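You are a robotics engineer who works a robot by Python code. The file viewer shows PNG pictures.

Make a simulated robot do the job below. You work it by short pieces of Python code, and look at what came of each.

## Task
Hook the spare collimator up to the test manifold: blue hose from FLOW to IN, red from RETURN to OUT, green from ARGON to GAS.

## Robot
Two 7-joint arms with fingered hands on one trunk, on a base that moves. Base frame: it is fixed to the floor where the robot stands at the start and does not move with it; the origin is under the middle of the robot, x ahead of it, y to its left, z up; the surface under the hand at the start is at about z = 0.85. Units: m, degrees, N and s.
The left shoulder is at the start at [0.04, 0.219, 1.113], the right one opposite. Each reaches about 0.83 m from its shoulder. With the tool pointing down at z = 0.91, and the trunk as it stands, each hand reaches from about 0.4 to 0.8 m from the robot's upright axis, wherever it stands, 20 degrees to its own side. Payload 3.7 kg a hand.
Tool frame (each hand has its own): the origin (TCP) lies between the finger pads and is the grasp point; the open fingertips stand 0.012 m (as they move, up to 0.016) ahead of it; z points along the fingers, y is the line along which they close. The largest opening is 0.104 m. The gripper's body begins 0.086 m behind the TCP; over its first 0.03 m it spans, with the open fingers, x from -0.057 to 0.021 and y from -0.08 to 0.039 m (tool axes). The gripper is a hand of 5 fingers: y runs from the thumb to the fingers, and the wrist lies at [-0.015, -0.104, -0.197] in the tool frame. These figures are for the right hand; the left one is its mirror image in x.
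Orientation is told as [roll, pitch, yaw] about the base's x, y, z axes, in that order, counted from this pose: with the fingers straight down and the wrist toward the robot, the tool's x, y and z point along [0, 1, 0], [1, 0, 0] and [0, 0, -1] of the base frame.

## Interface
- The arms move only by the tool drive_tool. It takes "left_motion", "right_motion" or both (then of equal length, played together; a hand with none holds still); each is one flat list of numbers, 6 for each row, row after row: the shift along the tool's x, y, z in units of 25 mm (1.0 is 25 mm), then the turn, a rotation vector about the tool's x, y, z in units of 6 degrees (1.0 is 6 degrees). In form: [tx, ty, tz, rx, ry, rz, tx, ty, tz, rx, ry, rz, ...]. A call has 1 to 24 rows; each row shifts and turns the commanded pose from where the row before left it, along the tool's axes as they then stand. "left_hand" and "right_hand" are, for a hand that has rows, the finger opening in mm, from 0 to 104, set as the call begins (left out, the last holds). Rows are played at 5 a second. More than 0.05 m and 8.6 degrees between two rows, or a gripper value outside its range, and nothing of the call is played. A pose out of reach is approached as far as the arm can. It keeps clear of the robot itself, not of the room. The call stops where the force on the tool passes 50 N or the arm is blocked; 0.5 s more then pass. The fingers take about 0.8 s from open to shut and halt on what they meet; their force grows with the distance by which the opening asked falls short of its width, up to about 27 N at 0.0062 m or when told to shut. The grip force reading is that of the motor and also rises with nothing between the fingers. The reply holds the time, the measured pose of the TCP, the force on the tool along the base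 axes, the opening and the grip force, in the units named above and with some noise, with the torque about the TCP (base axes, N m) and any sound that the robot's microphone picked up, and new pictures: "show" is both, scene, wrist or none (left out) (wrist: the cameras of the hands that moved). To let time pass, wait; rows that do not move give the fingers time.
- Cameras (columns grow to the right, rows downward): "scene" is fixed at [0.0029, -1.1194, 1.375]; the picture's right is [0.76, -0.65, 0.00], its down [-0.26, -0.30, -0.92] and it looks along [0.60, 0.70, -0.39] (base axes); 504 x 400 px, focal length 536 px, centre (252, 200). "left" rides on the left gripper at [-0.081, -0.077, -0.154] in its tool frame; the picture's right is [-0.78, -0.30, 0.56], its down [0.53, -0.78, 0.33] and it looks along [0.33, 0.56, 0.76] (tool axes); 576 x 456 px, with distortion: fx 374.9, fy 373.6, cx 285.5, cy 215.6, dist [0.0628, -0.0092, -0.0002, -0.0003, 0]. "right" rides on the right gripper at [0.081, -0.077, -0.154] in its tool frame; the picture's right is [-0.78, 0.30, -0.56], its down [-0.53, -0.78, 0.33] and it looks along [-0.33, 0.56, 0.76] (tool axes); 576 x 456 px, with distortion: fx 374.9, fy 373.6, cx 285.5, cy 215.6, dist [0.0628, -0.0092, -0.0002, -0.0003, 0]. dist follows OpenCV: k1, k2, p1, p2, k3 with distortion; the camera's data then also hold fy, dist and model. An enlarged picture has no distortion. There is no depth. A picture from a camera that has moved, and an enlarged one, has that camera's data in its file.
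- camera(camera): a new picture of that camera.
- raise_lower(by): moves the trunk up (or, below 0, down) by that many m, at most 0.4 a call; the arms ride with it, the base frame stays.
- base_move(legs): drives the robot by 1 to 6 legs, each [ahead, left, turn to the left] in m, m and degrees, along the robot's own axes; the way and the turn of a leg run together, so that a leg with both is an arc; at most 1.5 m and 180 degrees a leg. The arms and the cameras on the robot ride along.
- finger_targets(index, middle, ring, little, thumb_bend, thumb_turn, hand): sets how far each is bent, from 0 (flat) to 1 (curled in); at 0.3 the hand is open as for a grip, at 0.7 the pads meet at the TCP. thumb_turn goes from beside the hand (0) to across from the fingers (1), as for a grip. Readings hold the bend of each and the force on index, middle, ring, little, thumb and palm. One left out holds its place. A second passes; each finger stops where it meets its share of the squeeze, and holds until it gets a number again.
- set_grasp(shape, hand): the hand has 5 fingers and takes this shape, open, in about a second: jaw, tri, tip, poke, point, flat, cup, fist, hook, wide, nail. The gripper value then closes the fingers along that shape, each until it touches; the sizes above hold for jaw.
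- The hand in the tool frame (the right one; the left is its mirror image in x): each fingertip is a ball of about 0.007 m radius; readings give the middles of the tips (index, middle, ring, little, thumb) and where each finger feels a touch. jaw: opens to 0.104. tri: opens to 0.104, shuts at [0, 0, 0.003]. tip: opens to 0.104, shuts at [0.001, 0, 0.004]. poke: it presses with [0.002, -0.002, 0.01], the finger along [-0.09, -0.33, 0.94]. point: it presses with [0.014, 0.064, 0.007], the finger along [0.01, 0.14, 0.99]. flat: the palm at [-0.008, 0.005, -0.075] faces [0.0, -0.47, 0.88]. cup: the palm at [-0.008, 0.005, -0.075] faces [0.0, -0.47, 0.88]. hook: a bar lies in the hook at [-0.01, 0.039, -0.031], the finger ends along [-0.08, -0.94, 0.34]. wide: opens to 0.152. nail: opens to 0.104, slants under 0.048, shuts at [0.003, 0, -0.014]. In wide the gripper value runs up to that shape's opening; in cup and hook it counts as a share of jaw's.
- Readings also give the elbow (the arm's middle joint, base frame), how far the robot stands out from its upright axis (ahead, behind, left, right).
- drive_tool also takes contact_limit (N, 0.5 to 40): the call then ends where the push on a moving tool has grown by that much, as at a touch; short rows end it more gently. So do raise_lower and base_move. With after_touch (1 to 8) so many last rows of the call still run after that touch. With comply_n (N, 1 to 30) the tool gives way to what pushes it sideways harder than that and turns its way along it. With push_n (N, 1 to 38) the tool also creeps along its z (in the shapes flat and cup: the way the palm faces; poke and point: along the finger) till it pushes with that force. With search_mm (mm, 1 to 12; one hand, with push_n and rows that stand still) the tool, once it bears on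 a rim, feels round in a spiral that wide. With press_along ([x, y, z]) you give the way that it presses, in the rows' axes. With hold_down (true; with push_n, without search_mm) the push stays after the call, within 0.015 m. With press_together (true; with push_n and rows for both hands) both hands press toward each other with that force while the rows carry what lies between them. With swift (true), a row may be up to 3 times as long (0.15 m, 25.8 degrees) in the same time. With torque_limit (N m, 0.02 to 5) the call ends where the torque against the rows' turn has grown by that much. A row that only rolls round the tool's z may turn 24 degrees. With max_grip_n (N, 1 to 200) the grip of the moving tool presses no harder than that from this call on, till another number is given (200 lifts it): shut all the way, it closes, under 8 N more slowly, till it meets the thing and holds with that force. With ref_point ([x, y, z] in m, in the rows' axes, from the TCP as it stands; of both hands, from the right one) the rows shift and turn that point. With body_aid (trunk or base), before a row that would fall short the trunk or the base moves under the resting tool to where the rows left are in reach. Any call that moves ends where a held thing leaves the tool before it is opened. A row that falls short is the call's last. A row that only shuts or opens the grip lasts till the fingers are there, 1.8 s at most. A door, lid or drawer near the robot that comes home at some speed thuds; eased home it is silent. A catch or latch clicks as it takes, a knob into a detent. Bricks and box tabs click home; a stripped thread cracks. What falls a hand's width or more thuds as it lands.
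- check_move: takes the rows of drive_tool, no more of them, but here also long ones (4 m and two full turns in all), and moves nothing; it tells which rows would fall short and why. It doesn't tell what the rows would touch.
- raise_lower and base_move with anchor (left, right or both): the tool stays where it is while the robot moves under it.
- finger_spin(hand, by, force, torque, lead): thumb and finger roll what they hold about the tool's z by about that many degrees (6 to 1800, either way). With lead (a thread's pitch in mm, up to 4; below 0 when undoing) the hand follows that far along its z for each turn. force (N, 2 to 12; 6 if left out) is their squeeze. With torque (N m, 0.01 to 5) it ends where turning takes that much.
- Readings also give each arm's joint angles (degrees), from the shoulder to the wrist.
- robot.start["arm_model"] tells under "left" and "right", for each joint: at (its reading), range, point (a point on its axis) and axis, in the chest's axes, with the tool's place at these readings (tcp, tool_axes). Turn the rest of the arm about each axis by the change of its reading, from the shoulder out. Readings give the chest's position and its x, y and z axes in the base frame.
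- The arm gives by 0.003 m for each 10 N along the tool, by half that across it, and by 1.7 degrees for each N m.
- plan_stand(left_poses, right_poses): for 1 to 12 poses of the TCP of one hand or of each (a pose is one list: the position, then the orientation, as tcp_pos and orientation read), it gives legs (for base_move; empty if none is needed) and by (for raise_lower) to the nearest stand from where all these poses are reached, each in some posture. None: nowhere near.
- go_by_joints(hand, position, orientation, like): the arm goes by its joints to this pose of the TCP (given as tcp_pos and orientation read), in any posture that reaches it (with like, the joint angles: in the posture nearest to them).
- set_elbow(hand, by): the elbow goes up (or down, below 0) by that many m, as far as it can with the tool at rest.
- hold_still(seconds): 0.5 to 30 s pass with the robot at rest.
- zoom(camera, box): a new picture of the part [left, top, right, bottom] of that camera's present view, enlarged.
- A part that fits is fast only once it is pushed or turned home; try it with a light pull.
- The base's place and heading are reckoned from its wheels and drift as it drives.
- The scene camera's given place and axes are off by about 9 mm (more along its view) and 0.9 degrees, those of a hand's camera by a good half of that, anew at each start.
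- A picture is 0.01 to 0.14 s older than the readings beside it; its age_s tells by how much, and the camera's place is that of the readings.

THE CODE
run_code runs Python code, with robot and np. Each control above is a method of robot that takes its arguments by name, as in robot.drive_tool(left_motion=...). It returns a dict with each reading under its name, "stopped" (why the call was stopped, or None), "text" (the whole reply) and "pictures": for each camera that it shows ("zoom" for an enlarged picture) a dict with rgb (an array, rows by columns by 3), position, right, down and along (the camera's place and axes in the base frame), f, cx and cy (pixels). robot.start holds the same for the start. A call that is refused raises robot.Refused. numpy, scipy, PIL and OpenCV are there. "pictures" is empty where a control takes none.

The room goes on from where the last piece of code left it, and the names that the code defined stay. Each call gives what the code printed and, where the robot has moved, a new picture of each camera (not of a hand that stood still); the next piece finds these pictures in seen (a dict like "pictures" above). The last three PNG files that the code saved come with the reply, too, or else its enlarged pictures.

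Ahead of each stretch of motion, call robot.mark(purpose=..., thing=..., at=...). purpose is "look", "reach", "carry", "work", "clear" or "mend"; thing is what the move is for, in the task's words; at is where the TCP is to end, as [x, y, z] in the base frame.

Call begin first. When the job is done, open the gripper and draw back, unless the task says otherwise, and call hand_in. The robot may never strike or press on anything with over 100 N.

Request:
begin()

```text
The code runs in /workdir/runs/start0.
time_s: 0.0
left_tcp_pos: [0.4258, -0.0304, 1.2016]
left_orientation: [-0.1, 0.1, -0.1]
left_wrist_force: [0.3, 0.0, -0.1]
left_wrist_torque: [0.05, -0.01, -0.01]
left_grip_width: 0.1037
left_gripper_force: 0.1
left_shape: jaw
left_bend: [0.3, 0.3, 0.3, 0.3, 0.3, 0.97]
left_finger forces: [0.1, 0.1, 0.1, 0.0, 0.0, 0.0]
left_fingertips: [[-0.0056, 0.0585, 0.0041], [0.0107, 0.0595, 0.0039], [0.0277, 0.0606, 0.0003], [0.0433, 0.0573, -0.0186], [-0.0003, -0.0584, 0.0018]]
left_joint angles: [129.5, 11.9, -81.9, 88.9, 92.3, -98.6, 77.5]
left_elbow: [0.2793, 0.264, 1.3118]
right_tcp_pos: [0.335, -0.4285, 1.1248]
right_orientation: [0.0, 0.0, 0.0]
right_wrist_force: [-0.6, -0.3, -0.4]
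right_wrist_torque: [0.01, 0.0, -0.02]
right_grip_width: 0.1038
right_gripper_force: 0.1
right_shape: jaw
right_bend: [0.3, 0.3, 0.3, 0.3, 0.3, 0.97]
right_finger forces: [0.0, 0.0, 0.0, 0.0, 0.0, 0.0]
right_fingertips: [[0.007, 0.0579, 0.0034], [-0.0116, 0.0585, 0.0037], [-0.0282, 0.0593, -0.0005], [-0.0431, 0.057, -0.0185], [-0.0002, -0.0589, 0.0019]]
right_joint angles: [29.2, 83.4, 23.6, 115.3, 90.7, -107.0, 23.6]
right_elbow: [0.0734, -0.5355, 1.097]
trunk travel left (down, up): [-0.35, 0.121]
robot x, y, heading: [0.0005, -0.0019, 0.0]
stands out: [0.502, 0.374, 0.324, 0.603]
chest position: [0.0004, -0.0021, 1.112]
chest axes: [[1.0, 0.0, -0.0009], [0.0, 1.0, 0.0021], [0.0009, -0.0021, 1.0]]
at 0 s; pictures: scene, right, left
```

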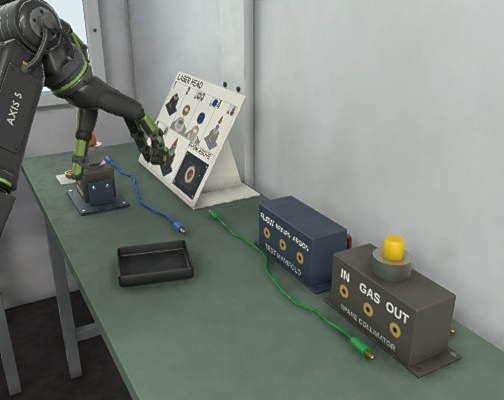

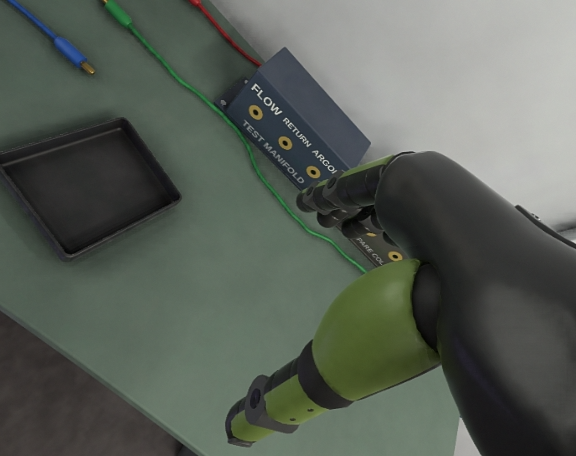

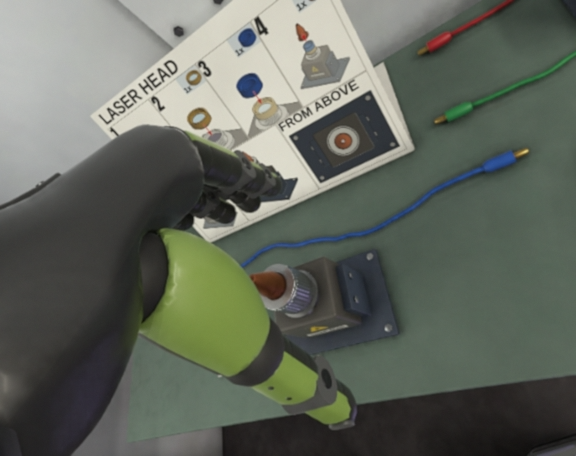

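```python
import numpy as np, cv2
from PIL import Image
S=robot.start
print(S.keys())
for k,p in S['pictures'].items():
    print(k,{a:b for a,b in p.items() if a!='rgb'})
print(S['arm_model'])
def save(p,name,sc=1):
    im=Image.fromarray(p['rgb'])
    if sc!=1: im=im.resize((int(im.width*sc),int(im.height*sc)),Image.LANCZOS)
    im.save(name)
z1=robot.zoom(camera='scene',box=[240,180,480,390])['pictures']['zoom']
z2=robot.zoom(camera='scene',box=[40,110,280,320])['pictures']['zoom']
print({a:b for a,b in z1.items() if a!='rgb'},z1['rgb'].shape)
save(z1,'z1.png',2);save(z2,'z2.png',2)
```

```text
dict_keys(['stopped', 'text', 'time_s', 'left_tcp_pos', 'left_orientation', 'left_wrist_force', 'left_wrist_torque', 'left_grip_width', 'left_gripper_force', 'left_shape', 'left_bend', 'left_finger forces', 'left_fingertips', 'left_joint angles', 'left_elbow', 'right_tcp_pos', 'right_orientation', 'right_wrist_force', 'right_wrist_torque', 'right_grip_width', 'right_gripper_force', 'right_shape', 'right_bend', 'right_finger forces', 'right_fingertips', 'right_joint angles', 'right_elbow', 'trunk travel left (down, up)', 'robot x, y, heading', 'stands out', 'chest position', 'chest axes', 'pictures', 'arm_model'])
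scene {'position': array([ 0.0029, -1.1194,  1.375 ]), 'right': array([ 0.7589, -0.6512,  0.    ]), 'down': array([-0.2563, -0.2987, -0.9193]), 'along': array([ 0.5986,  0.6977, -0.3936]), 'f': 535.5, 'cx': 252.0, 'cy': 200.0, 'age_s': 0.111}
right {'position': array([ 0.2584, -0.3479,  1.2818]), 'right': array([ 0.2993, -0.7754,  0.556 ]), 'down': array([-0.7757, -0.5371, -0.3313]), 'along': array([ 0.5555, -0.3322, -0.7622]), 'f': 374.9, 'cx': 285.5, 'cy': 215.6, 'fy': 373.6, 'dist': array([ 0.0628, -0.0092, -0.0002, -0.0003,  0.    ]), 'model': 'radial', 'age_s': 0.054}
left {'position': array([ 0.3493, -0.1129,  1.3551]), 'right': array([-0.2963, -0.7757, -0.5572]), 'down': array([-0.7768,  0.5352, -0.332 ]), 'along': array([ 0.5558,  0.3344, -0.7611]), 'f': 374.9, 'cx': 285.5, 'cy': 215.6, 'fy': 373.6, 'dist': array([ 0.0628, -0.0092, -0.0002, -0.0003,  0.    ]), 'model': 'radial', 'age_s': 0.029}
{'left': {'at': [129.46, 11.92, -81.86, 88.94, 92.3, -98.63, 77.46], 'range': [[-66.0, 170.0], [-23.0, 147.0], [-147.0, 147.0], [2.0, 144.0], [-164.0, 164.0], [-115.0, 115.0], [-172.0, 172.0]], 'point': [[0.0391, 0.1529, 0.0003], [0.0391, 0.2215, 0.0002], [0.1109, 0.2412, 0.0594], [0.2799, 0.268, 0.2023], [0.3026, 0.1822, 0.2383], [0.3189, -0.0097, 0.2887], [0.352, -0.0099, 0.2447]], 'axis': [[0.0, -1.0, 0.0021], [-0.6362, 0.0016, 0.7716], [-0.7549, -0.2078, -0.622], [0.6523, -0.1401, -0.7449], [-0.0817, 0.9641, -0.2528], [-0.7791, -0.2199, -0.587], [-0.6022, 0.0026, 0.7983]], 'slides': [False, False, False, False, False, False, False], 'tcp': [0.4234, -0.0254, 0.0915], 'tool_axes': [[-0.0008, 1.0, -0.0038], [1.0, 0.0008, 0.0005], [0.0005, -0.0038, -1.0]]}, 'right': {'at': [29.2, 83.44, 23.57, 115.28, 90.72, -106.98, 23.56], 'range': [[-66.0, 170.0], [-23.0, 147.0], [-147.0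, 147.0], [2.0, 144.0], [-164.0, 164.0], [-115.0, 115.0], [-172.0, 172.0]], 'point': [[0.0391, -0.1483, 0.0009], [0.0391, -0.2168, 0.0011], [0.0444, -0.3114, -0.0082], [0.0689, -0.5329, -0.014], [0.1241, -0.5152, 0.0623], [0.2284, -0.4386, 0.2136], [0.2616, -0.4388, 0.1697]], 'axis': [[0.0, -1.0, 0.0021], [-0.8725, -0.001, -0.4887], [0.0558, -0.9937, -0.0976], [-0.7938, -0.1034, 0.5993], [0.5238, 0.3845, 0.7601], [0.319, -0.9159, 0.2435], [0.6025, -0.0024, -0.7981]], 'slides': [False, False, False, False, False, False, False], 'tcp': [0.333, -0.4242, 0.0164], 'tool_axes': [[0.0, 1.0, -0.0029], [1.0, 0.0, 0.0009], [0.0009, -0.0029, -1.0]]}}
{'position': array([ 0.0029, -1.1194,  1.375 ]), 'right': array([ 0.7589, -0.6512,  0.    ]), 'down': array([-0.2563, -0.2987, -0.9193]), 'along': array([ 0.5986,  0.6977, -0.3936]), 'f': 1020.1, 'cx': 46.3, 'cy': 38.1, 'age_s': 0.111} (400, 504, 3)
at 0 s; pictures: z1.png, z2.png
```

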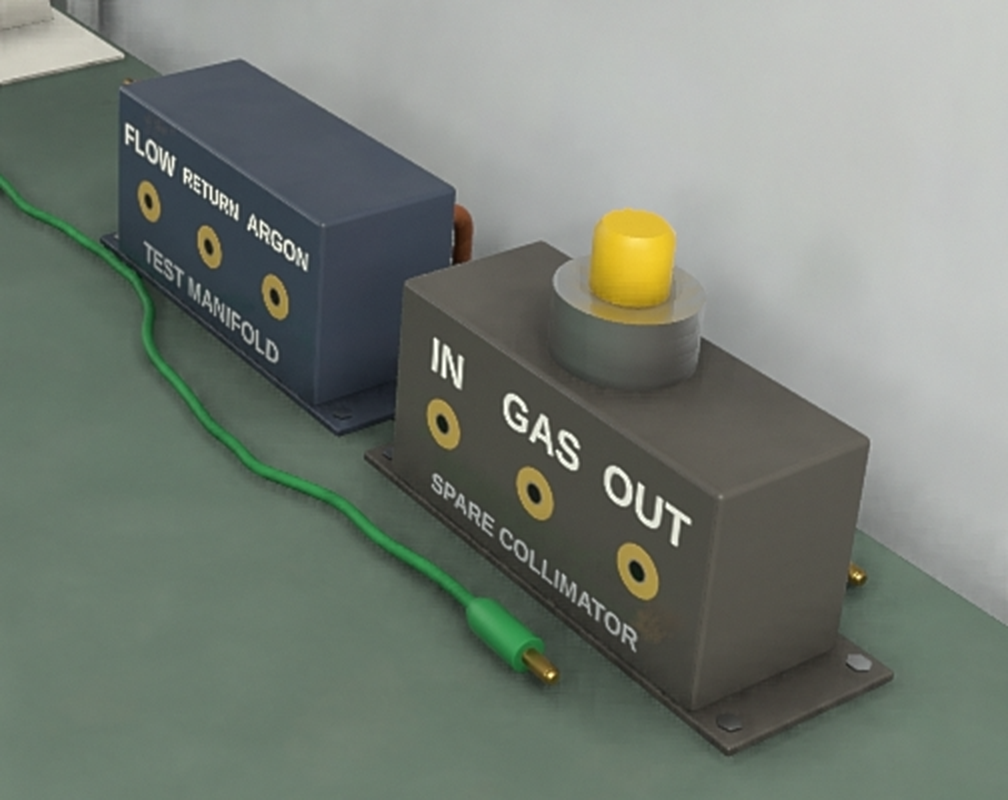

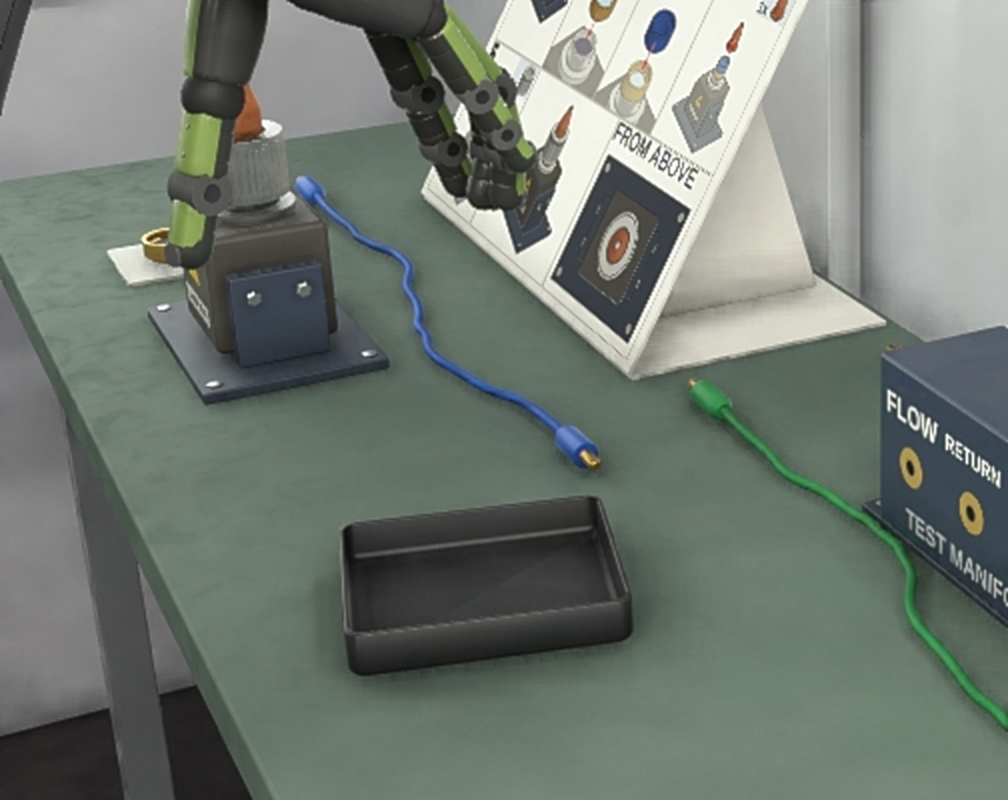

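```python
zr=robot.zoom(camera='right',box=[180,0,440,290])['pictures']['zoom']
zl=robot.zoom(camera='left',box=[360,0,576,200])['pictures']['zoom']
zl2=robot.zoom(camera='left',box=[200,150,450,380])['pictures']['zoom']
save(zr,'z1.png',2);save(zl,'z2.png',2);save(zl2,'z3.png',2)
for p in (zr,zl,zl2):print({a:b for a,b in p.items() if a!='rgb'},p['rgb'].shape)
```

```text
{'position': array([ 0.2584, -0.3479,  1.2818]), 'right': array([ 0.2993, -0.7754,  0.556 ]), 'down': array([-0.7757, -0.5371, -0.3313]), 'along': array([ 0.5555, -0.3322, -0.7622]), 'f': 594.3, 'cx': 249.9, 'cy': 336.2, 'age_s': 0.054} (454, 576, 3)
{'position': array([ 0.3493, -0.1129,  1.3551]), 'right': array([-0.2963, -0.7757, -0.5572]), 'down': array([-0.7768,  0.5352, -0.332 ]), 'along': array([ 0.5558,  0.3344, -0.7611]), 'f': 865.9, 'cx': -117.5, 'cy': 489.2, 'age_s': 0.029} (454, 576, 3)
{'position': array([ 0.3493, -0.1129,  1.3551]), 'right': array([-0.2963, -0.7757, -0.5572]), 'down': array([-0.7768,  0.5352, -0.332 ]), 'along': array([ 0.5558,  0.3344, -0.7611]), 'f': 745.0, 'cx': 211.0, 'cy': 130.3, 'age_s': 0.029} (454, 576, 3)
at 0 s; pictures: z1.png, z2.png, z3.png
```

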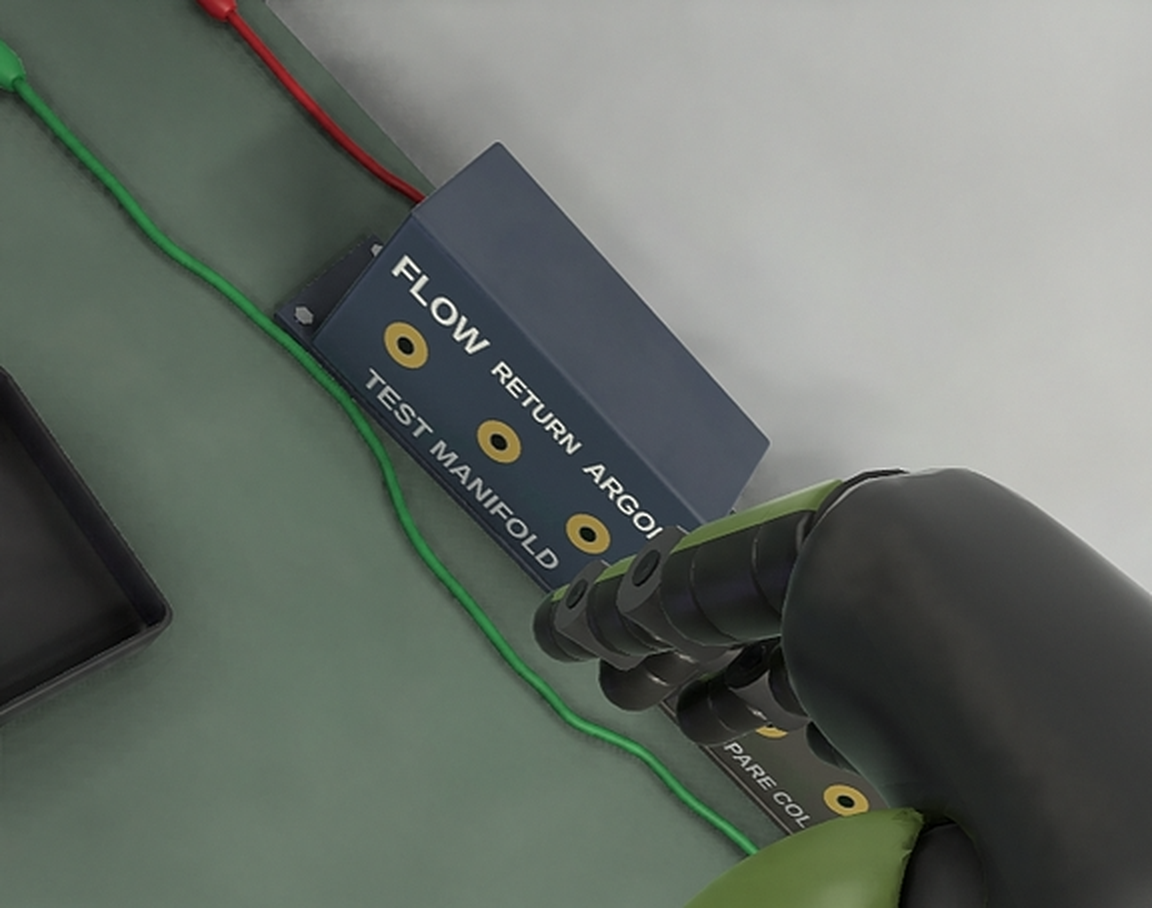

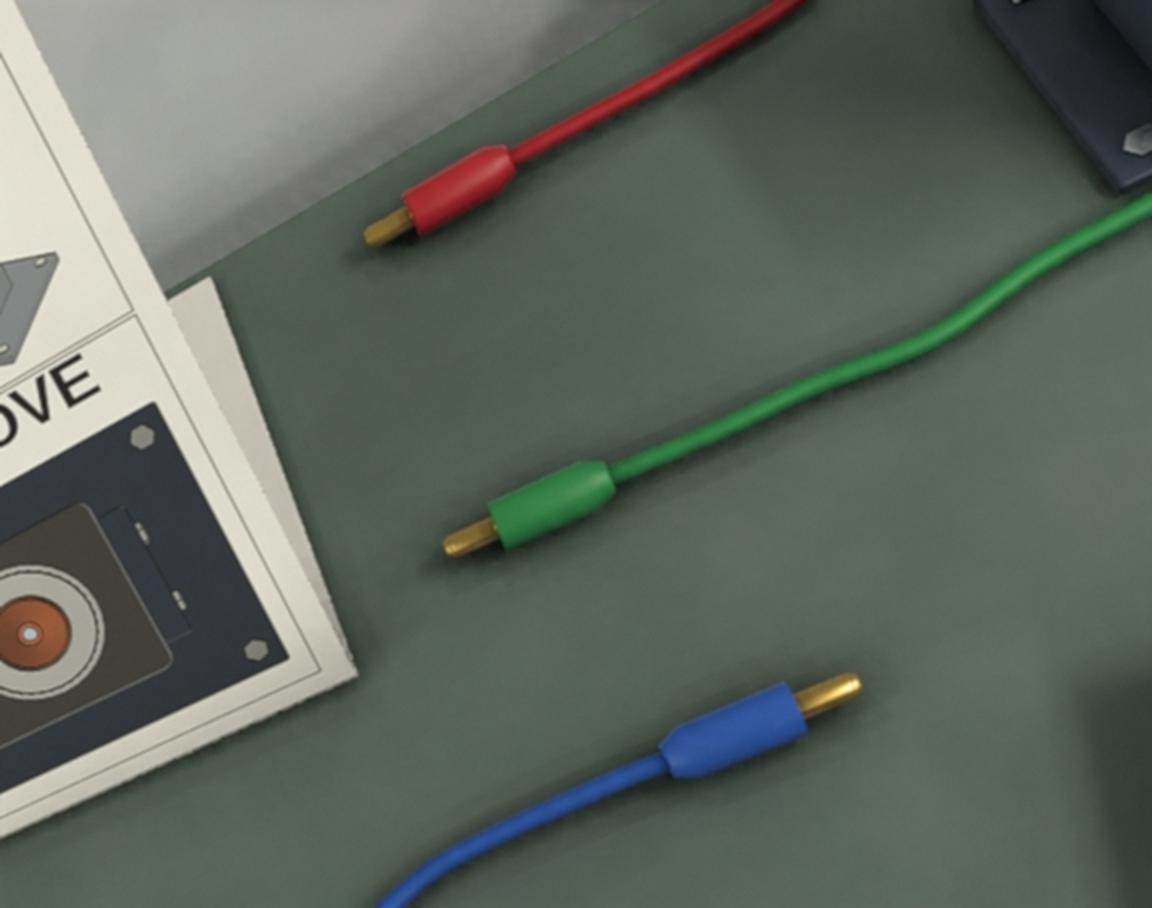

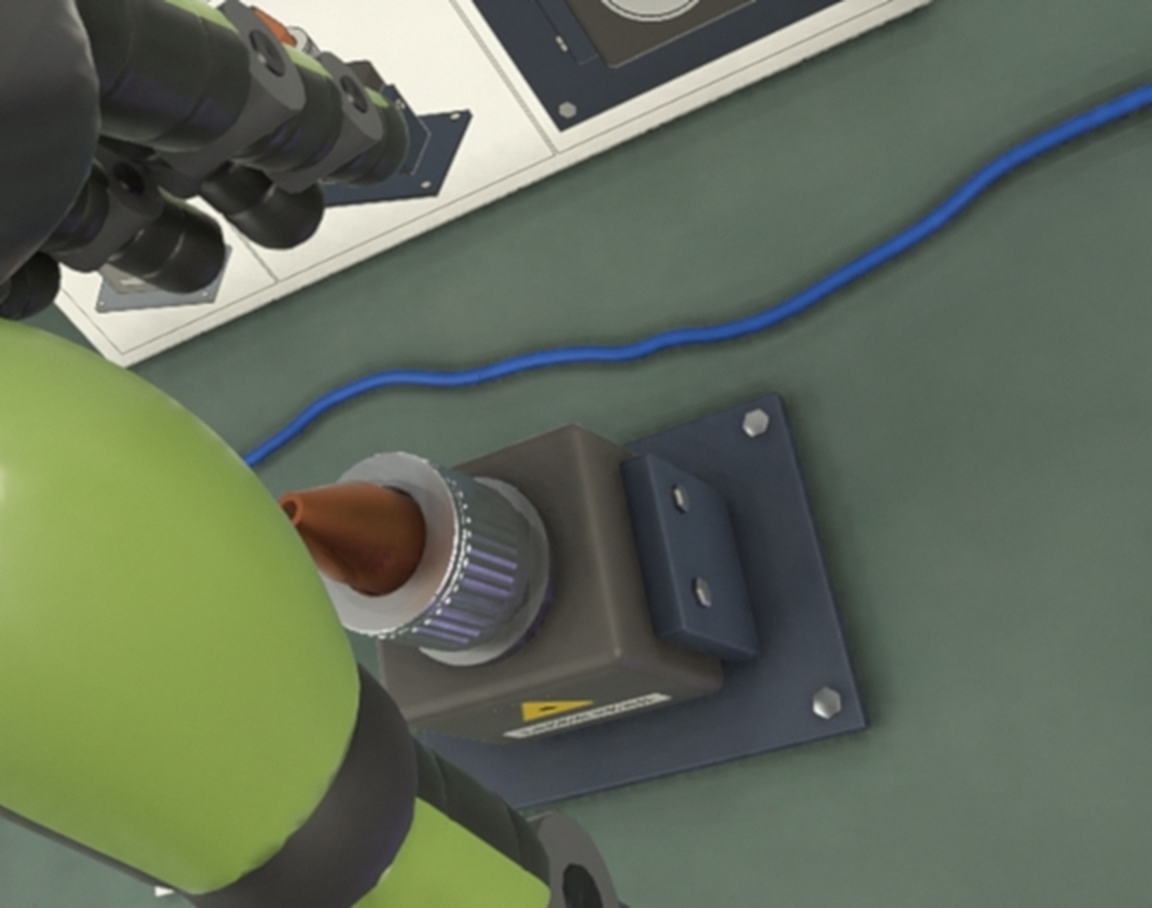

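```python
def ray(p,u,v):
    fy=p.get('fy',p['f'])
    if 'dist' in p and p.get('dist') is not None:
        K=np.array([[p['f'],0,p['cx']],[0,fy,p['cy']],[0,0,1]])
        x,y=cv2.undistortPoints(np.array([[[u,v]]],float),K,np.array(p['dist'],float))[0,0]
    else:
        x,y=(u-p['cx'])/p['f'],(v-p['cy'])/fy
    d=np.array(p['along'])+x*np.array(p['right'])+y*np.array(p['down'])
    return np.array(p['position'],float),d/np.linalg.norm(d)
def onz(p,u,v,z):
    o,d=ray(p,u,v); return o+d*(z-o[2])/d[2]
def tri(*obs):
    A=np.zeros((3,3));b=np.zeros(3);rs=[]
    for p,u,v in obs:
        o,d=ray(p,u,v);M=np.eye(3)-np.outer(d,d);A+=M;b+=M@o;rs.append((o,M))
    X=np.linalg.solve(A,b)
    return X,[float(np.linalg.norm(M@(X-o))) for o,M in rs]
def proj(p,X):
    d=np.array(X,float)-p['position']
    x,y=d@p['right']/(d@p['along']),d@p['down']/(d@p['along'])
    if p.get('dist') is not None:
        k1,k2,p1,p2,k3=p['dist'];r2=x*x+y*y;s=1+k1*r2+k2*r2*r2
        x,y=x*s+2*p1*x*y+p2*(r2+2*x*x),y*s+p1*(r2+2*y*y)+2*p2*x*y
    return np.array([p['cx']+p['f']*x,p['cy']+p.get('fy',p['f'])*y])
np.set_printoptions(precision=4,suppress=True)
def h(a,b):return a/2-0.25,b/2-0.25
print('FLOW',tri((z1,*h(149,201)),(zr,*h(405,345))))
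print('RET',tri((z1,*h(209,247)),(zr,*h(498,442))))
print('ARG',tri((z1,*h(275,297)),(zr,*h(587,534))))
print('OUT?GAS',tri((z1,*h(637,571)),(zr,*h(846,801))),tri((z1,*h(534,493)),(zr,*h(846,801))))
print('man top FL',tri((z1,*h(121,89)),(zr,*h(413,208))))
print('man top BL',tri((z1,*h(240,60)),(zr,*h(498,143))))
print('man top BR',tri((z1,*h(455,188)),(zr,*h(770,441))))
print('man plate FL',tri((z1,*h(101,238)),(zr,*h(275,309)),(zl,*h(1120,190))))
print('blue tip',tri((z2,*h(598,464)),(zl,*h(860,683))))
print('green tip',tri((z2,*h(691,383)),(zl,*h(445,549))))
print('red tip',tri((z2,*h(888,348)),(zl,*h(366,238))))
print('stand corner',tri((z2,*h(886,323)),(zl,*h(213,278))))
print('stand corner2',tri((z2,*h(636,378)),(zl,*h(356,676))))
P=S['pictures']
for n,(u,v) in dict(bluetip=(860,683),bluefront=(798,708),blueback=(663,762),gtip=(445,549),gfront=(497,527),gback=(612,477),rtip=(366,238),rfront=(411,215),rback=(512,160)).items():
    print(n,onz(zl,*h(u,v),0.857))
```

```text
FLOW (array([ 0.652 , -0.4122,  0.8975]), [0.0047797794096475395, 0.0047797794096475586])
RET (array([ 0.6396, -0.4706,  0.8979]), [0.00454801155664857, 0.0045480115566486614])
ARG (array([ 0.6273, -0.5288,  0.8985]), [0.004336672756674659, 0.004336672756674756])
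OUT?GAS (array([ 0.6175, -0.7458,  0.8673]), [0.003874231425627488, 0.0038742314256275962]) (array([ 0.5879, -0.7131,  0.9011]), [0.0037549228933236515, 0.0037549228933236325])
man top FL (array([ 0.6619, -0.379 ,  0.9493]), [0.0061460923089930964, 0.006146092308993139])
man top BL (array([ 0.7322, -0.3958,  0.9516]), [0.005351976305391415, 0.005351976305391626])
man top BR (array([ 0.6959, -0.5767,  0.9531]), [0.004858368547444116, 0.004858368547444164])
man plate FL (array([ 0.6692, -0.3588,  0.8509]), [0.008465241466478288, 0.0024845673104988645, 0.005999618315945233])
blue tip (array([ 0.5804, -0.2279,  0.8529]), [0.006673309731173554, 0.006673309731173491])
green tip (array([ 0.6926, -0.1677,  0.8528]), [0.008996586879747281, 0.008996586879747236])
red tip (array([ 0.8192, -0.2102,  0.8562]), [0.009162625241142584, 0.0091626252411427])
stand corner (array([ 0.8575, -0.1647,  0.8491]), [0.009110433968811553, 0.009110433968811648])
stand corner2 (array([ 0.679 , -0.1246,  0.844 ]), [0.007203806042228792, 0.00720380604222882])
bluetip [ 0.5856 -0.2295  0.857 ]
bluefront [ 0.5888 -0.2142  0.857 ]
blueback [ 0.5961 -0.1794  0.857 ]
gtip [ 0.7003 -0.17    0.857 ]
gfront [ 0.696  -0.1857  0.857 ]
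gback [ 0.6874 -0.2191  0.857 ]
rtip [ 0.8309 -0.2132  0.857 ]
rfront [ 0.8266 -0.2285  0.857 ]
rback [ 0.8186 -0.2622  0.857 ]
at 0 s; pictures: none, as the robot has not moved
```

```python
def projN(p,X):
    d=X-p['position']
    w=d@p['along']
    x,y=d@p['right']/w,d@p['down']/w
    if p.get('dist') is not None:
        k1,k2,p1,p2,k3=p['dist'];r2=x*x+y*y;s=1+k1*r2+k2*np.minimum(r2,2)**2
        x,y=x*s+2*p1*x*y+p2*(r2+2*x*x),y*s+p1*(r2+2*y*y)+2*p2*x*y
    u=p['cx']+p['f']*x;v=p['cy']+p.get('fy',p['f'])*y
    u[w<=0]=-1
    return u,v
def topmap(p,z=0.853,xr=(0.25,1.0),yr=(-1.0,0.4),res=0.001,grid=0.1):
    xs=np.arange(xr[1],xr[0],-res);ys=np.arange(yr[1],yr[0],-res)
    Y,X=np.meshgrid(ys,xs)
    u,v=projN(p,np.stack([X,Y,np.full_like(X,z)],-1))
    im=cv2.remap(p['rgb'],u.astype('f4'),v.astype('f4'),cv2.INTER_CUBIC).copy()
    for x in np.arange(np.ceil(xr[0]/grid)*grid,xr[1],grid):
        r=int(round((xr[1]-x)/res));ov=im.copy();cv2.line(ov,(0,r),(im.shape[1],r),(255,255,0),1);im=cv2.addWeighted(ov,.35,im,.65,0);cv2.putText(im,'%.2f'%x,(2,r-2),0,0.4,(255,255,0))
    for y in np.arange(np.ceil(yr[0]/grid)*grid,yr[1],grid):
        c=int(round((yr[1]-y)/res));ov=im.copy();cv2.line(ov,(c,0),(c,im.shape[0]),(255,255,0),1);im=cv2.addWeighted(ov,.35,im,.65,0);cv2.putText(im,'%.2f'%y,(c+2,12),0,0.4,(255,255,0))
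    return im
for k in P: Image.fromarray(topmap(P[k])).save('map_%s.png'%k)
```

```text
at 0 s; pictures: map_scene.png, map_right.png, map_left.png
```

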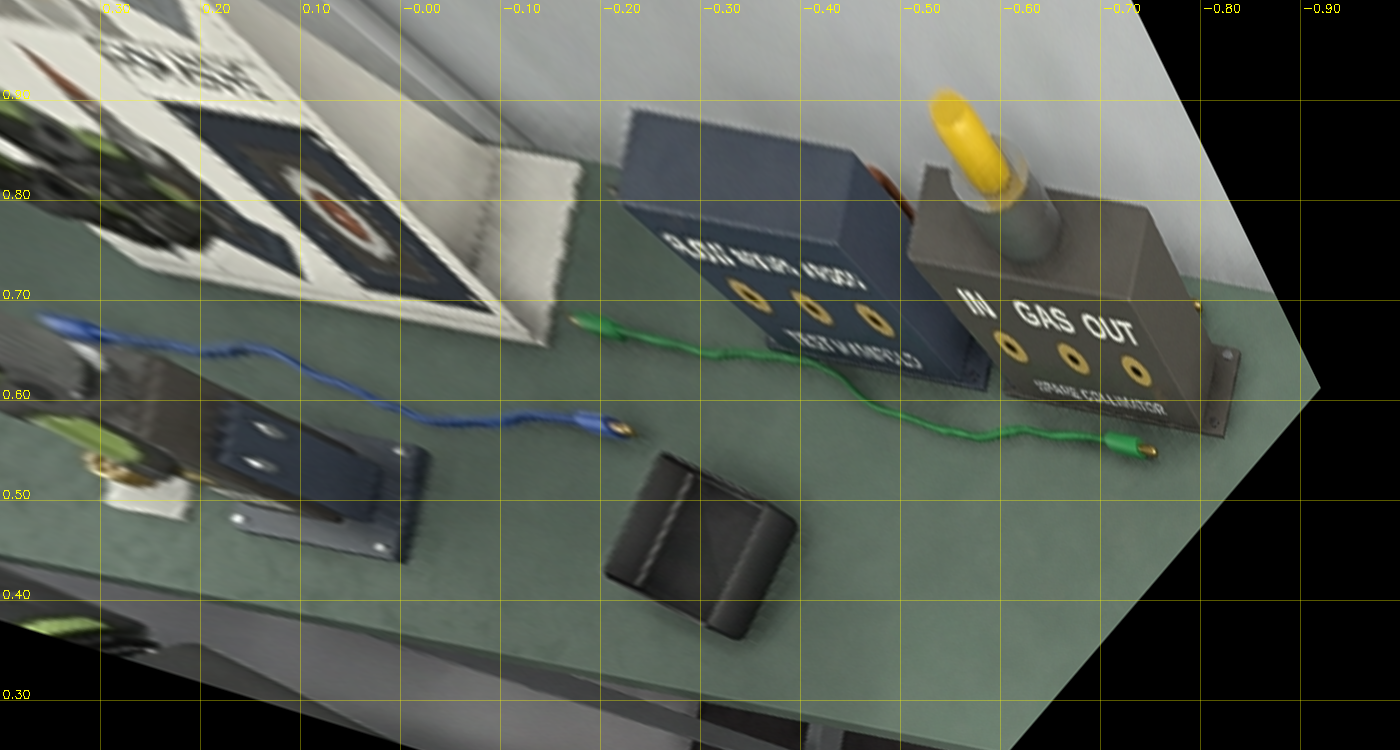

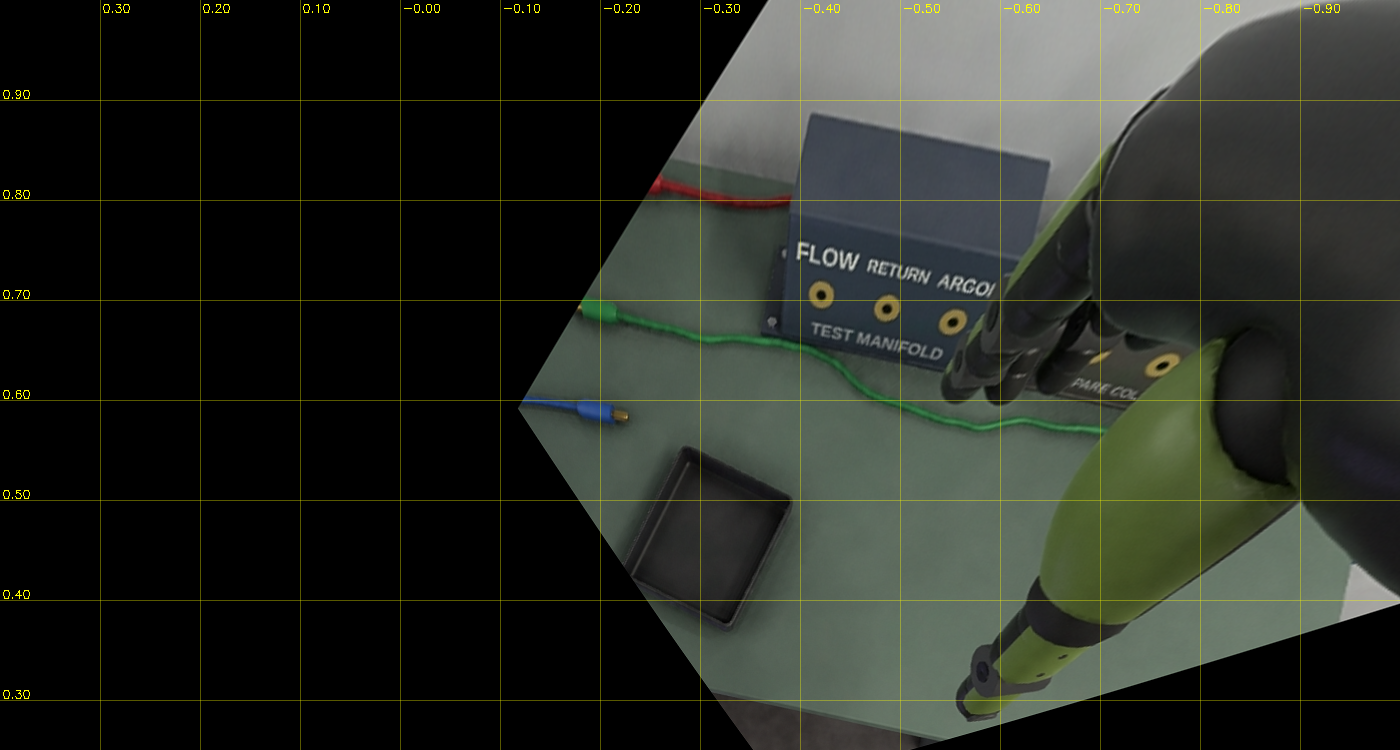

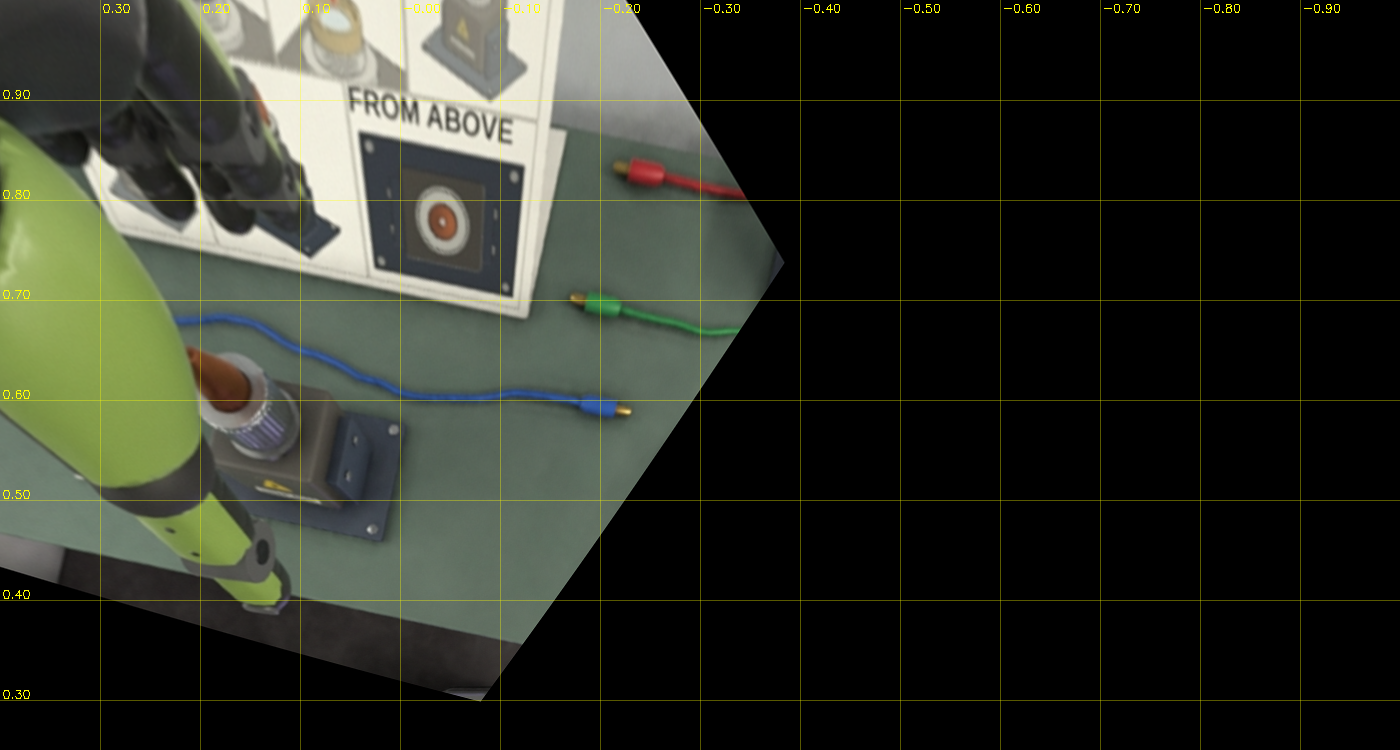

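```python
from scipy.spatial.transform import Rotation as Rot
from scipy.optimize import least_squares
R0=np.array([[0,1,0],[1,0,0],[0,0,-1.]]).T
def o2R(o): return Rot.from_euler('xyz',o,degrees=True).as_matrix()@R0
def R2o(R): return Rot.from_matrix(R@R0.T).as_euler('xyz',degrees=True)
AM=S['arm_model']
def rod(a,t):
    K=np.array([[0,-a[2],a[1]],[a[2],0,-a[0]],[-a[1],a[0],0]])
    return np.eye(3)+np.sin(t)*K+(1-np.cos(t))*K@K
def fk(hand,q,full=False):
    m=AM[hand];R=np.eye(3);p=np.zeros(3);pts=[];axs=[]
    for i in range(7):
        a=np.array(m['axis'][i]);a=a/np.linalg.norm(a);c=np.array(m['point'][i])
        pts.append(R@c+p);axs.append(R@a)
        Ri=rod(a,np.radians(q[i]-m['at'][i]))
        p=p+R@(c-Ri@c);R=R@Ri
    T=R@np.array(m['tcp'])+p;RT=R@np.array(m['tool_axes']).T
    return (T,RT,np.array(pts),np.array(axs)) if full else (T,RT)
def ik(hand,p,R,q0,margin=4,it=150):
    rg=np.array(AM[hand]['range']);lo,hi=rg[:,0]+margin,rg[:,1]-margin
    q=np.clip(np.array(q0,float),lo,hi)
    for k in range(it):
        T,RT,pts,axs=fk(hand,q,True)
        e=np.r_[p-T,0.2*Rot.from_matrix(R@RT.T).as_rotvec()]
        if np.linalg.norm(e)<3e-4:break
        J=np.vstack([np.cross(axs,T-pts).T,0.2*axs.T])
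        free=np.ones(7,bool)
        for _ in range(3):
            Jf=J*free;dq=np.degrees(Jf.T@np.linalg.solve(Jf@Jf.T+2e-4*np.eye(6),e))
            bad=((q<=lo+1e-6)&(dq<0))|((q>=hi-1e-6)&(dq>0))
            if not bad.any():break
            free&=~bad
        dq*=min(1,12/max(abs(dq).max(),1e-9));q=np.clip(q+dq,lo,hi)
    return q,np.linalg.norm(e)
TH=np.radians(-12);N=np.array([np.cos(TH),np.sin(TH),0]);Tt=np.array([-np.sin(TH),np.cos(TH),0]);Z=np.array([0,0,1.])
def W(u,v,z):return u*N+v*Tt+z*Z
def UV(p):return np.array([np.dot(p,N),np.dot(p,Tt),p[2]])
def tochest(p,R,bx,by,bh,cz=1.112):
    Rb=Rot.from_euler('z',bh,degrees=True).as_matrix()
    return Rb.T@(np.array(p)-[bx,by,cz]),Rb.T@R
# reach map for right hand, in a robot frame facing the bench
for yaw in (-90,-60,0):
  print('yaw',yaw,'rows: ahead; cols: lateral', np.arange(0.2,-0.85,-0.1).round(1))
  for x in (0.4,0.45,0.5,0.55,0.6,0.65,0.7,0.75):
    s=''
    for y in np.arange(0.2,-0.85,-0.1):
        p,R=tochest([x,y,0.9],o2R([0,0,yaw]),0,0,0)
        q,e=ik('right',p,R,AM['right']['at'])
        s+=' %5s'%('%d'%q[5] if e<1e-3 else '.')
    print(x,s)
print(robot.plan_stand(right_poses=[[*W(0.70,-0.27,0.9),0,0,-102],[*W(0.70,-0.635,0.9),0,0,-102]])['text'])
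```

```text
yaw -90 rows: ahead; cols: lateral [ 0.2  0.1  0.  -0.1 -0.2 -0.3 -0.4 -0.5 -0.6 -0.7 -0.8]
0.4      .     .     .     .     .   -87  -110  -111  -109   -96   -78
0.45      .     .     .     .     .   -92  -110  -111  -108   -93     .
0.5      .     .     .     .     .     .   -79  -110  -104   -86     .
0.55      .     .     .     .     .     .     .   -73   -97     .     .
0.6      .     .     .     .     .     .     .     .     .     .     .
0.65      .     .     .     .     .     .     .     .     .     .     .
0.7      .     .     .     .     .     .     .     .     .     .     .
0.75      .     .     .     .     .     .     .     .     .     .     .
yaw -60 rows: ahead; cols: lateral [ 0.2  0.1  0.  -0.1 -0.2 -0.3 -0.4 -0.5 -0.6 -0.7 -0.8]
0.4      .     .     .     .     .  -110  -111  -106   -97   -85   -69
0.45      .     .     .     .     .   -73  -111  -103   -93   -81   -60
0.5      .     .     .     .     .   -74  -111  -100   -89   -77     .
0.55      .     .     .     .     .     .   -63   -97   -85   -68     .
0.6      .     .     .     .     .     .     .   -91   -78     .     .
0.65      .     .     .     .     .     .     .     .     .     .     .
0.7      .     .     .     .     .     .     .     .     .     .     .
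0.75      .     .     .     .     .     .     .     .     .     .     .
yaw 0 rows: ahead; cols: lateral [ 0.2  0.1  0.  -0.1 -0.2 -0.3 -0.4 -0.5 -0.6 -0.7 -0.8]
0.4      .     .     .     .  -100   -93   -95   -94   -90   -83     .
0.45      .     .     .     .   -97   -87   -87   -87   -85   -80     .
0.5      .     .     .     .   -93   -84   -80   -80   -79     .     .
0.55      .     .     .     .   -41   -83   -77   -75   -75     .     .
0.6      .     .     .     .     .   -28   -76   -72   -68     .     .
0.65      .     .     .     .     .     .     .   -68     .     .     .
0.7      .     .     .     .     .     .     .     .     .     .     .
0.75      .     .     .     .     .     .     .     .     .     .     .
legs: [[0.15, -0.15, 0.0]]
by: 0.0
at 0 s; pictures: scene
```

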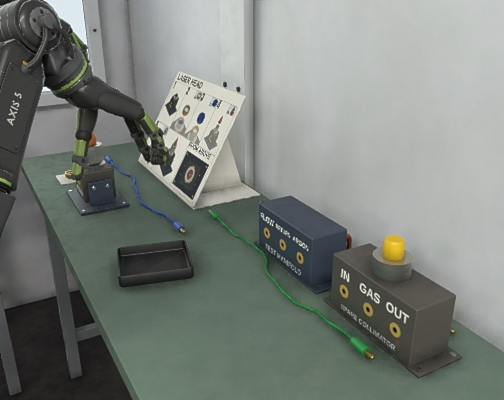

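```python
z3=robot.zoom(camera='scene',box=[130,60,290,230])['pictures']['zoom']
z4=robot.zoom(camera='left',box=[220,0,576,260])['pictures']['zoom']
z5=robot.zoom(camera='left',box=[460,125,556,200])['pictures']['zoom']
save(z3,'z1.png',2);save(z4,'z2.png',2);save(z5,'z3.png',2)
```

```text
at 0 s; pictures: z1.png, z2.png, z3.png
```

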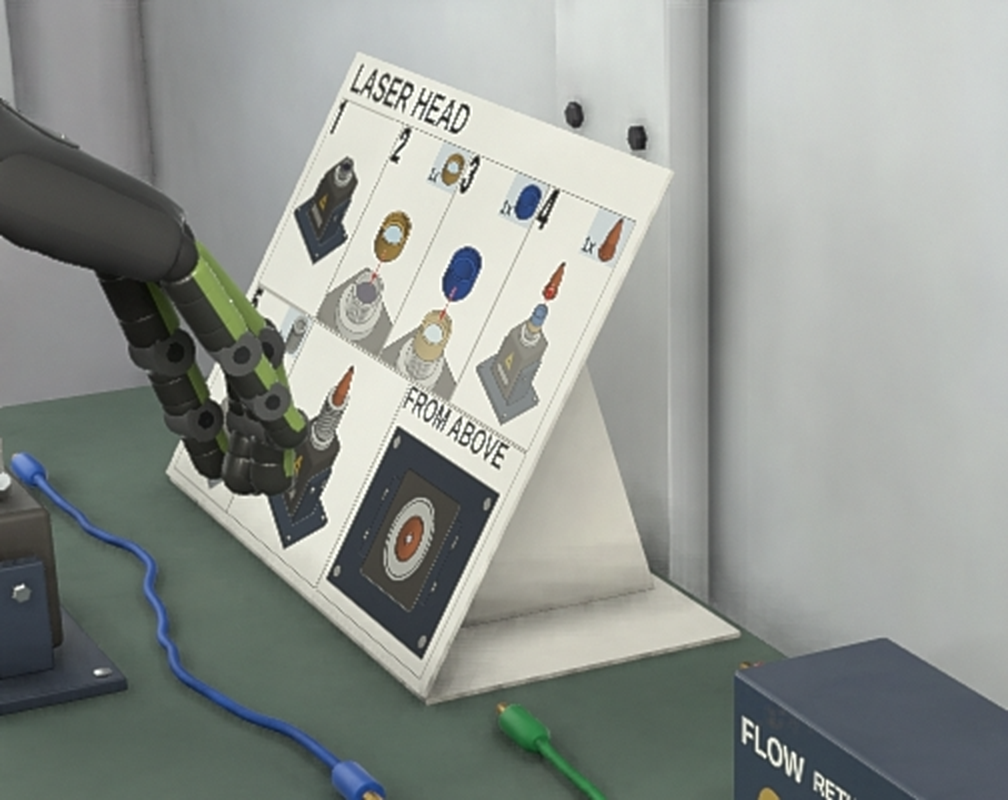

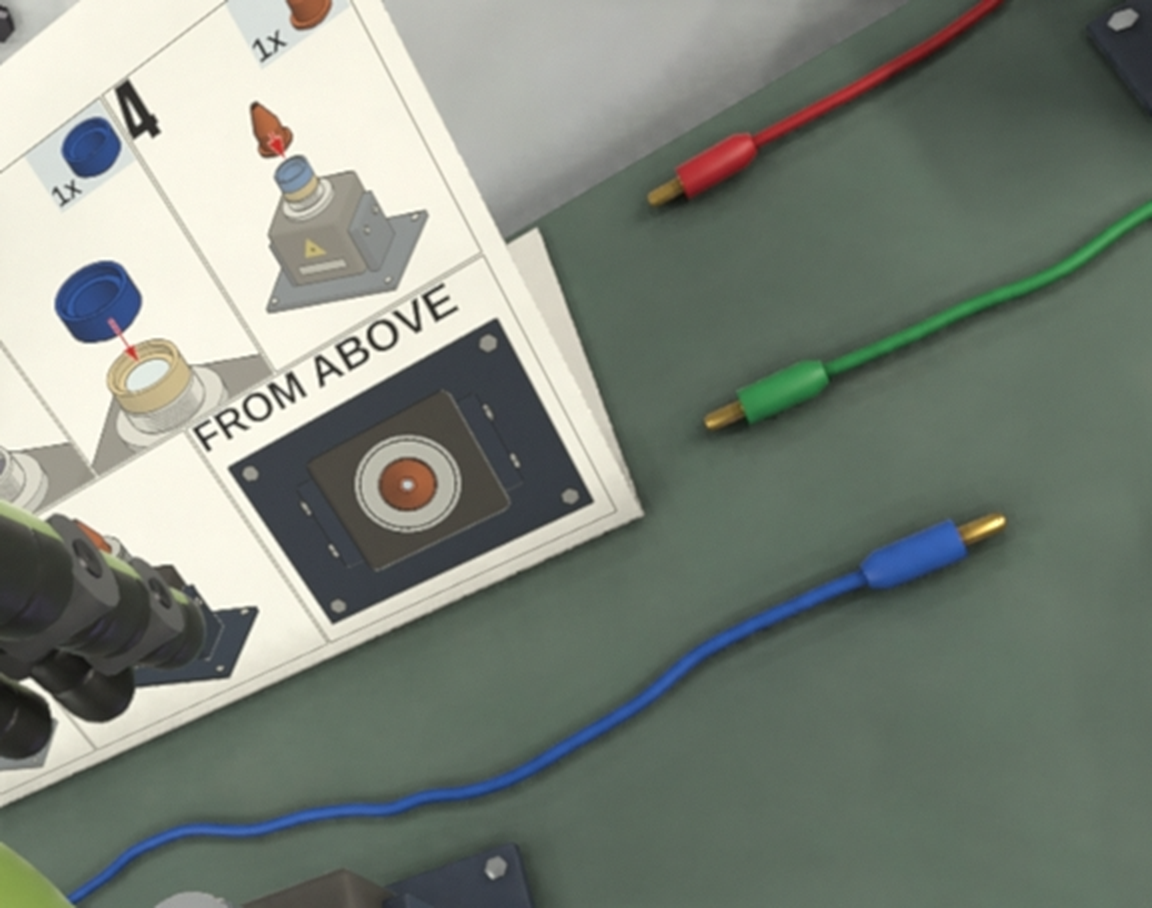

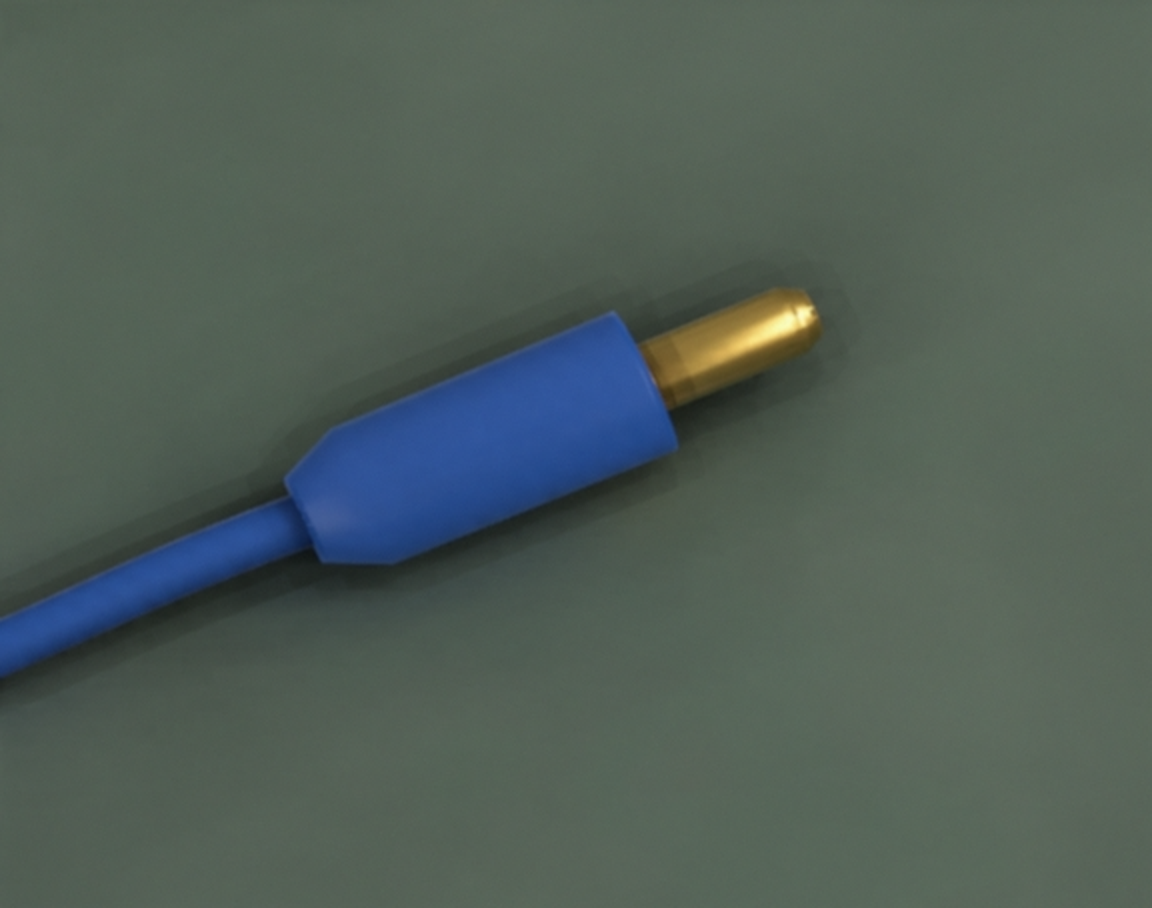

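```python
p,R=tochest([0.6,-0.2,0.9],o2R([0,0,0]),0,0,0)
q,e=ik('right',p,R,AM['right']['at']);print(q,e,fk('right',q)[0],p)
print(fk('right',q,True)[2])
def onplane(p,u,v,n,c):
    o,d=ray(p,u,v);return o+d*(c-o@n)/(d@n)
b=onz(z3,*h(428,703),0.85);print(UV(b),UV(onz(z3,*h(740,635),0.85)),UV(onz(z3,*h(165,477),0.85)))
print('card top right',UV(onplane(z3,*h(673,173),Tt,UV(b)[1])))
print('bolts',tri((z3,*h(637,138)),(z4,*h(2,25))))
print('cap',UV(onplane(z1,*h(634,222),N,0.752)))
print('red right tip',UV(onz(z1,*h(864,578),0.857)))
for n,uv in dict(IN=(443,423),GAS=(534,493),OUT=(637,571),FLOW=(149,201),RET=(209,247),ARG=(275,297)).items():print(n,UV(onz(z1,*h(*uv),0.898)))
for n,uv in dict(FLOW=(405,345),RET=(498,442),ARG=(587,534),GAS=(846,801)).items():print(n,UV(onz(zr,*h(*uv),0.898)))
print('edge',UV(onz(zl,*h(213,278),0.85)),UV(onz(zl,*h(660,2),0.85)),UV(onz(zr,*h(267,5),0.85)),UV(onz(zr,*h(420,175),0.85)))
print('front edge',UV(onz(P['right'],0,308,0.85)),UV(onz(P['right'],203,455,0.85)),UV(onz(P['left'],130,441,0.85)),UV(onz(P['left'],575,375,0.85)))
```

```text
[-62.     143.      45.1205  94.4469  72.8567 -38.9947  69.0477] 0.014092754770450204 [ 0.592  -0.2065 -0.2071] [ 0.6   -0.2   -0.212]
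[[ 0.0391 -0.1483  0.0009]
 [ 0.0392 -0.2168  0.001 ]
 [ 0.1062 -0.274   0.0369]
 [ 0.2769 -0.3962  0.1121]
 [ 0.3531 -0.3501  0.0768]
 [ 0.4827 -0.2287 -0.0132]
 [ 0.517  -0.227  -0.0562]]
[ 0.6736 -0.0008  0.85  ] [0.8571 0.0015 0.85  ] [0.6642 0.4048 0.85  ]
card top right [ 0.8161 -0.0008  1.1061]
bolts (array([ 0.8983, -0.0253,  1.096 ]), [0.008932037812879243, 0.00893203781287931])
cap [ 0.752  -0.5814  1.0156]
red right tip [ 0.8424 -0.642   0.857 ]
IN [ 0.7207 -0.5163  0.898 ]
GAS [ 0.7212 -0.5749  0.898 ]
OUT [ 0.7222 -0.6335  0.898 ]
FLOW [ 0.7162 -0.2745  0.898 ]
RET [ 0.7169 -0.3328  0.898 ]
ARG [ 0.7179 -0.3909  0.898 ]
FLOW [ 0.7299 -0.2674  0.898 ]
RET [ 0.7299 -0.3276  0.898 ]
ARG [ 0.7304 -0.3877  0.898 ]
GAS [ 0.7321 -0.5797  0.898 ]
edge [0.8852 0.0173 0.85  ] [ 0.8922 -0.1464  0.85  ] [ 0.884  -0.0893  0.85  ] [ 0.8822 -0.2048  0.85  ]
front edge [ 0.3678 -0.2387  0.85  ] [ 0.369  -0.4807  0.85  ] [0.3757 0.6427 0.85  ] [ 0.3733 -0.0448  0.85  ]
at 0 s; pictures: none, as the robot has not moved
```

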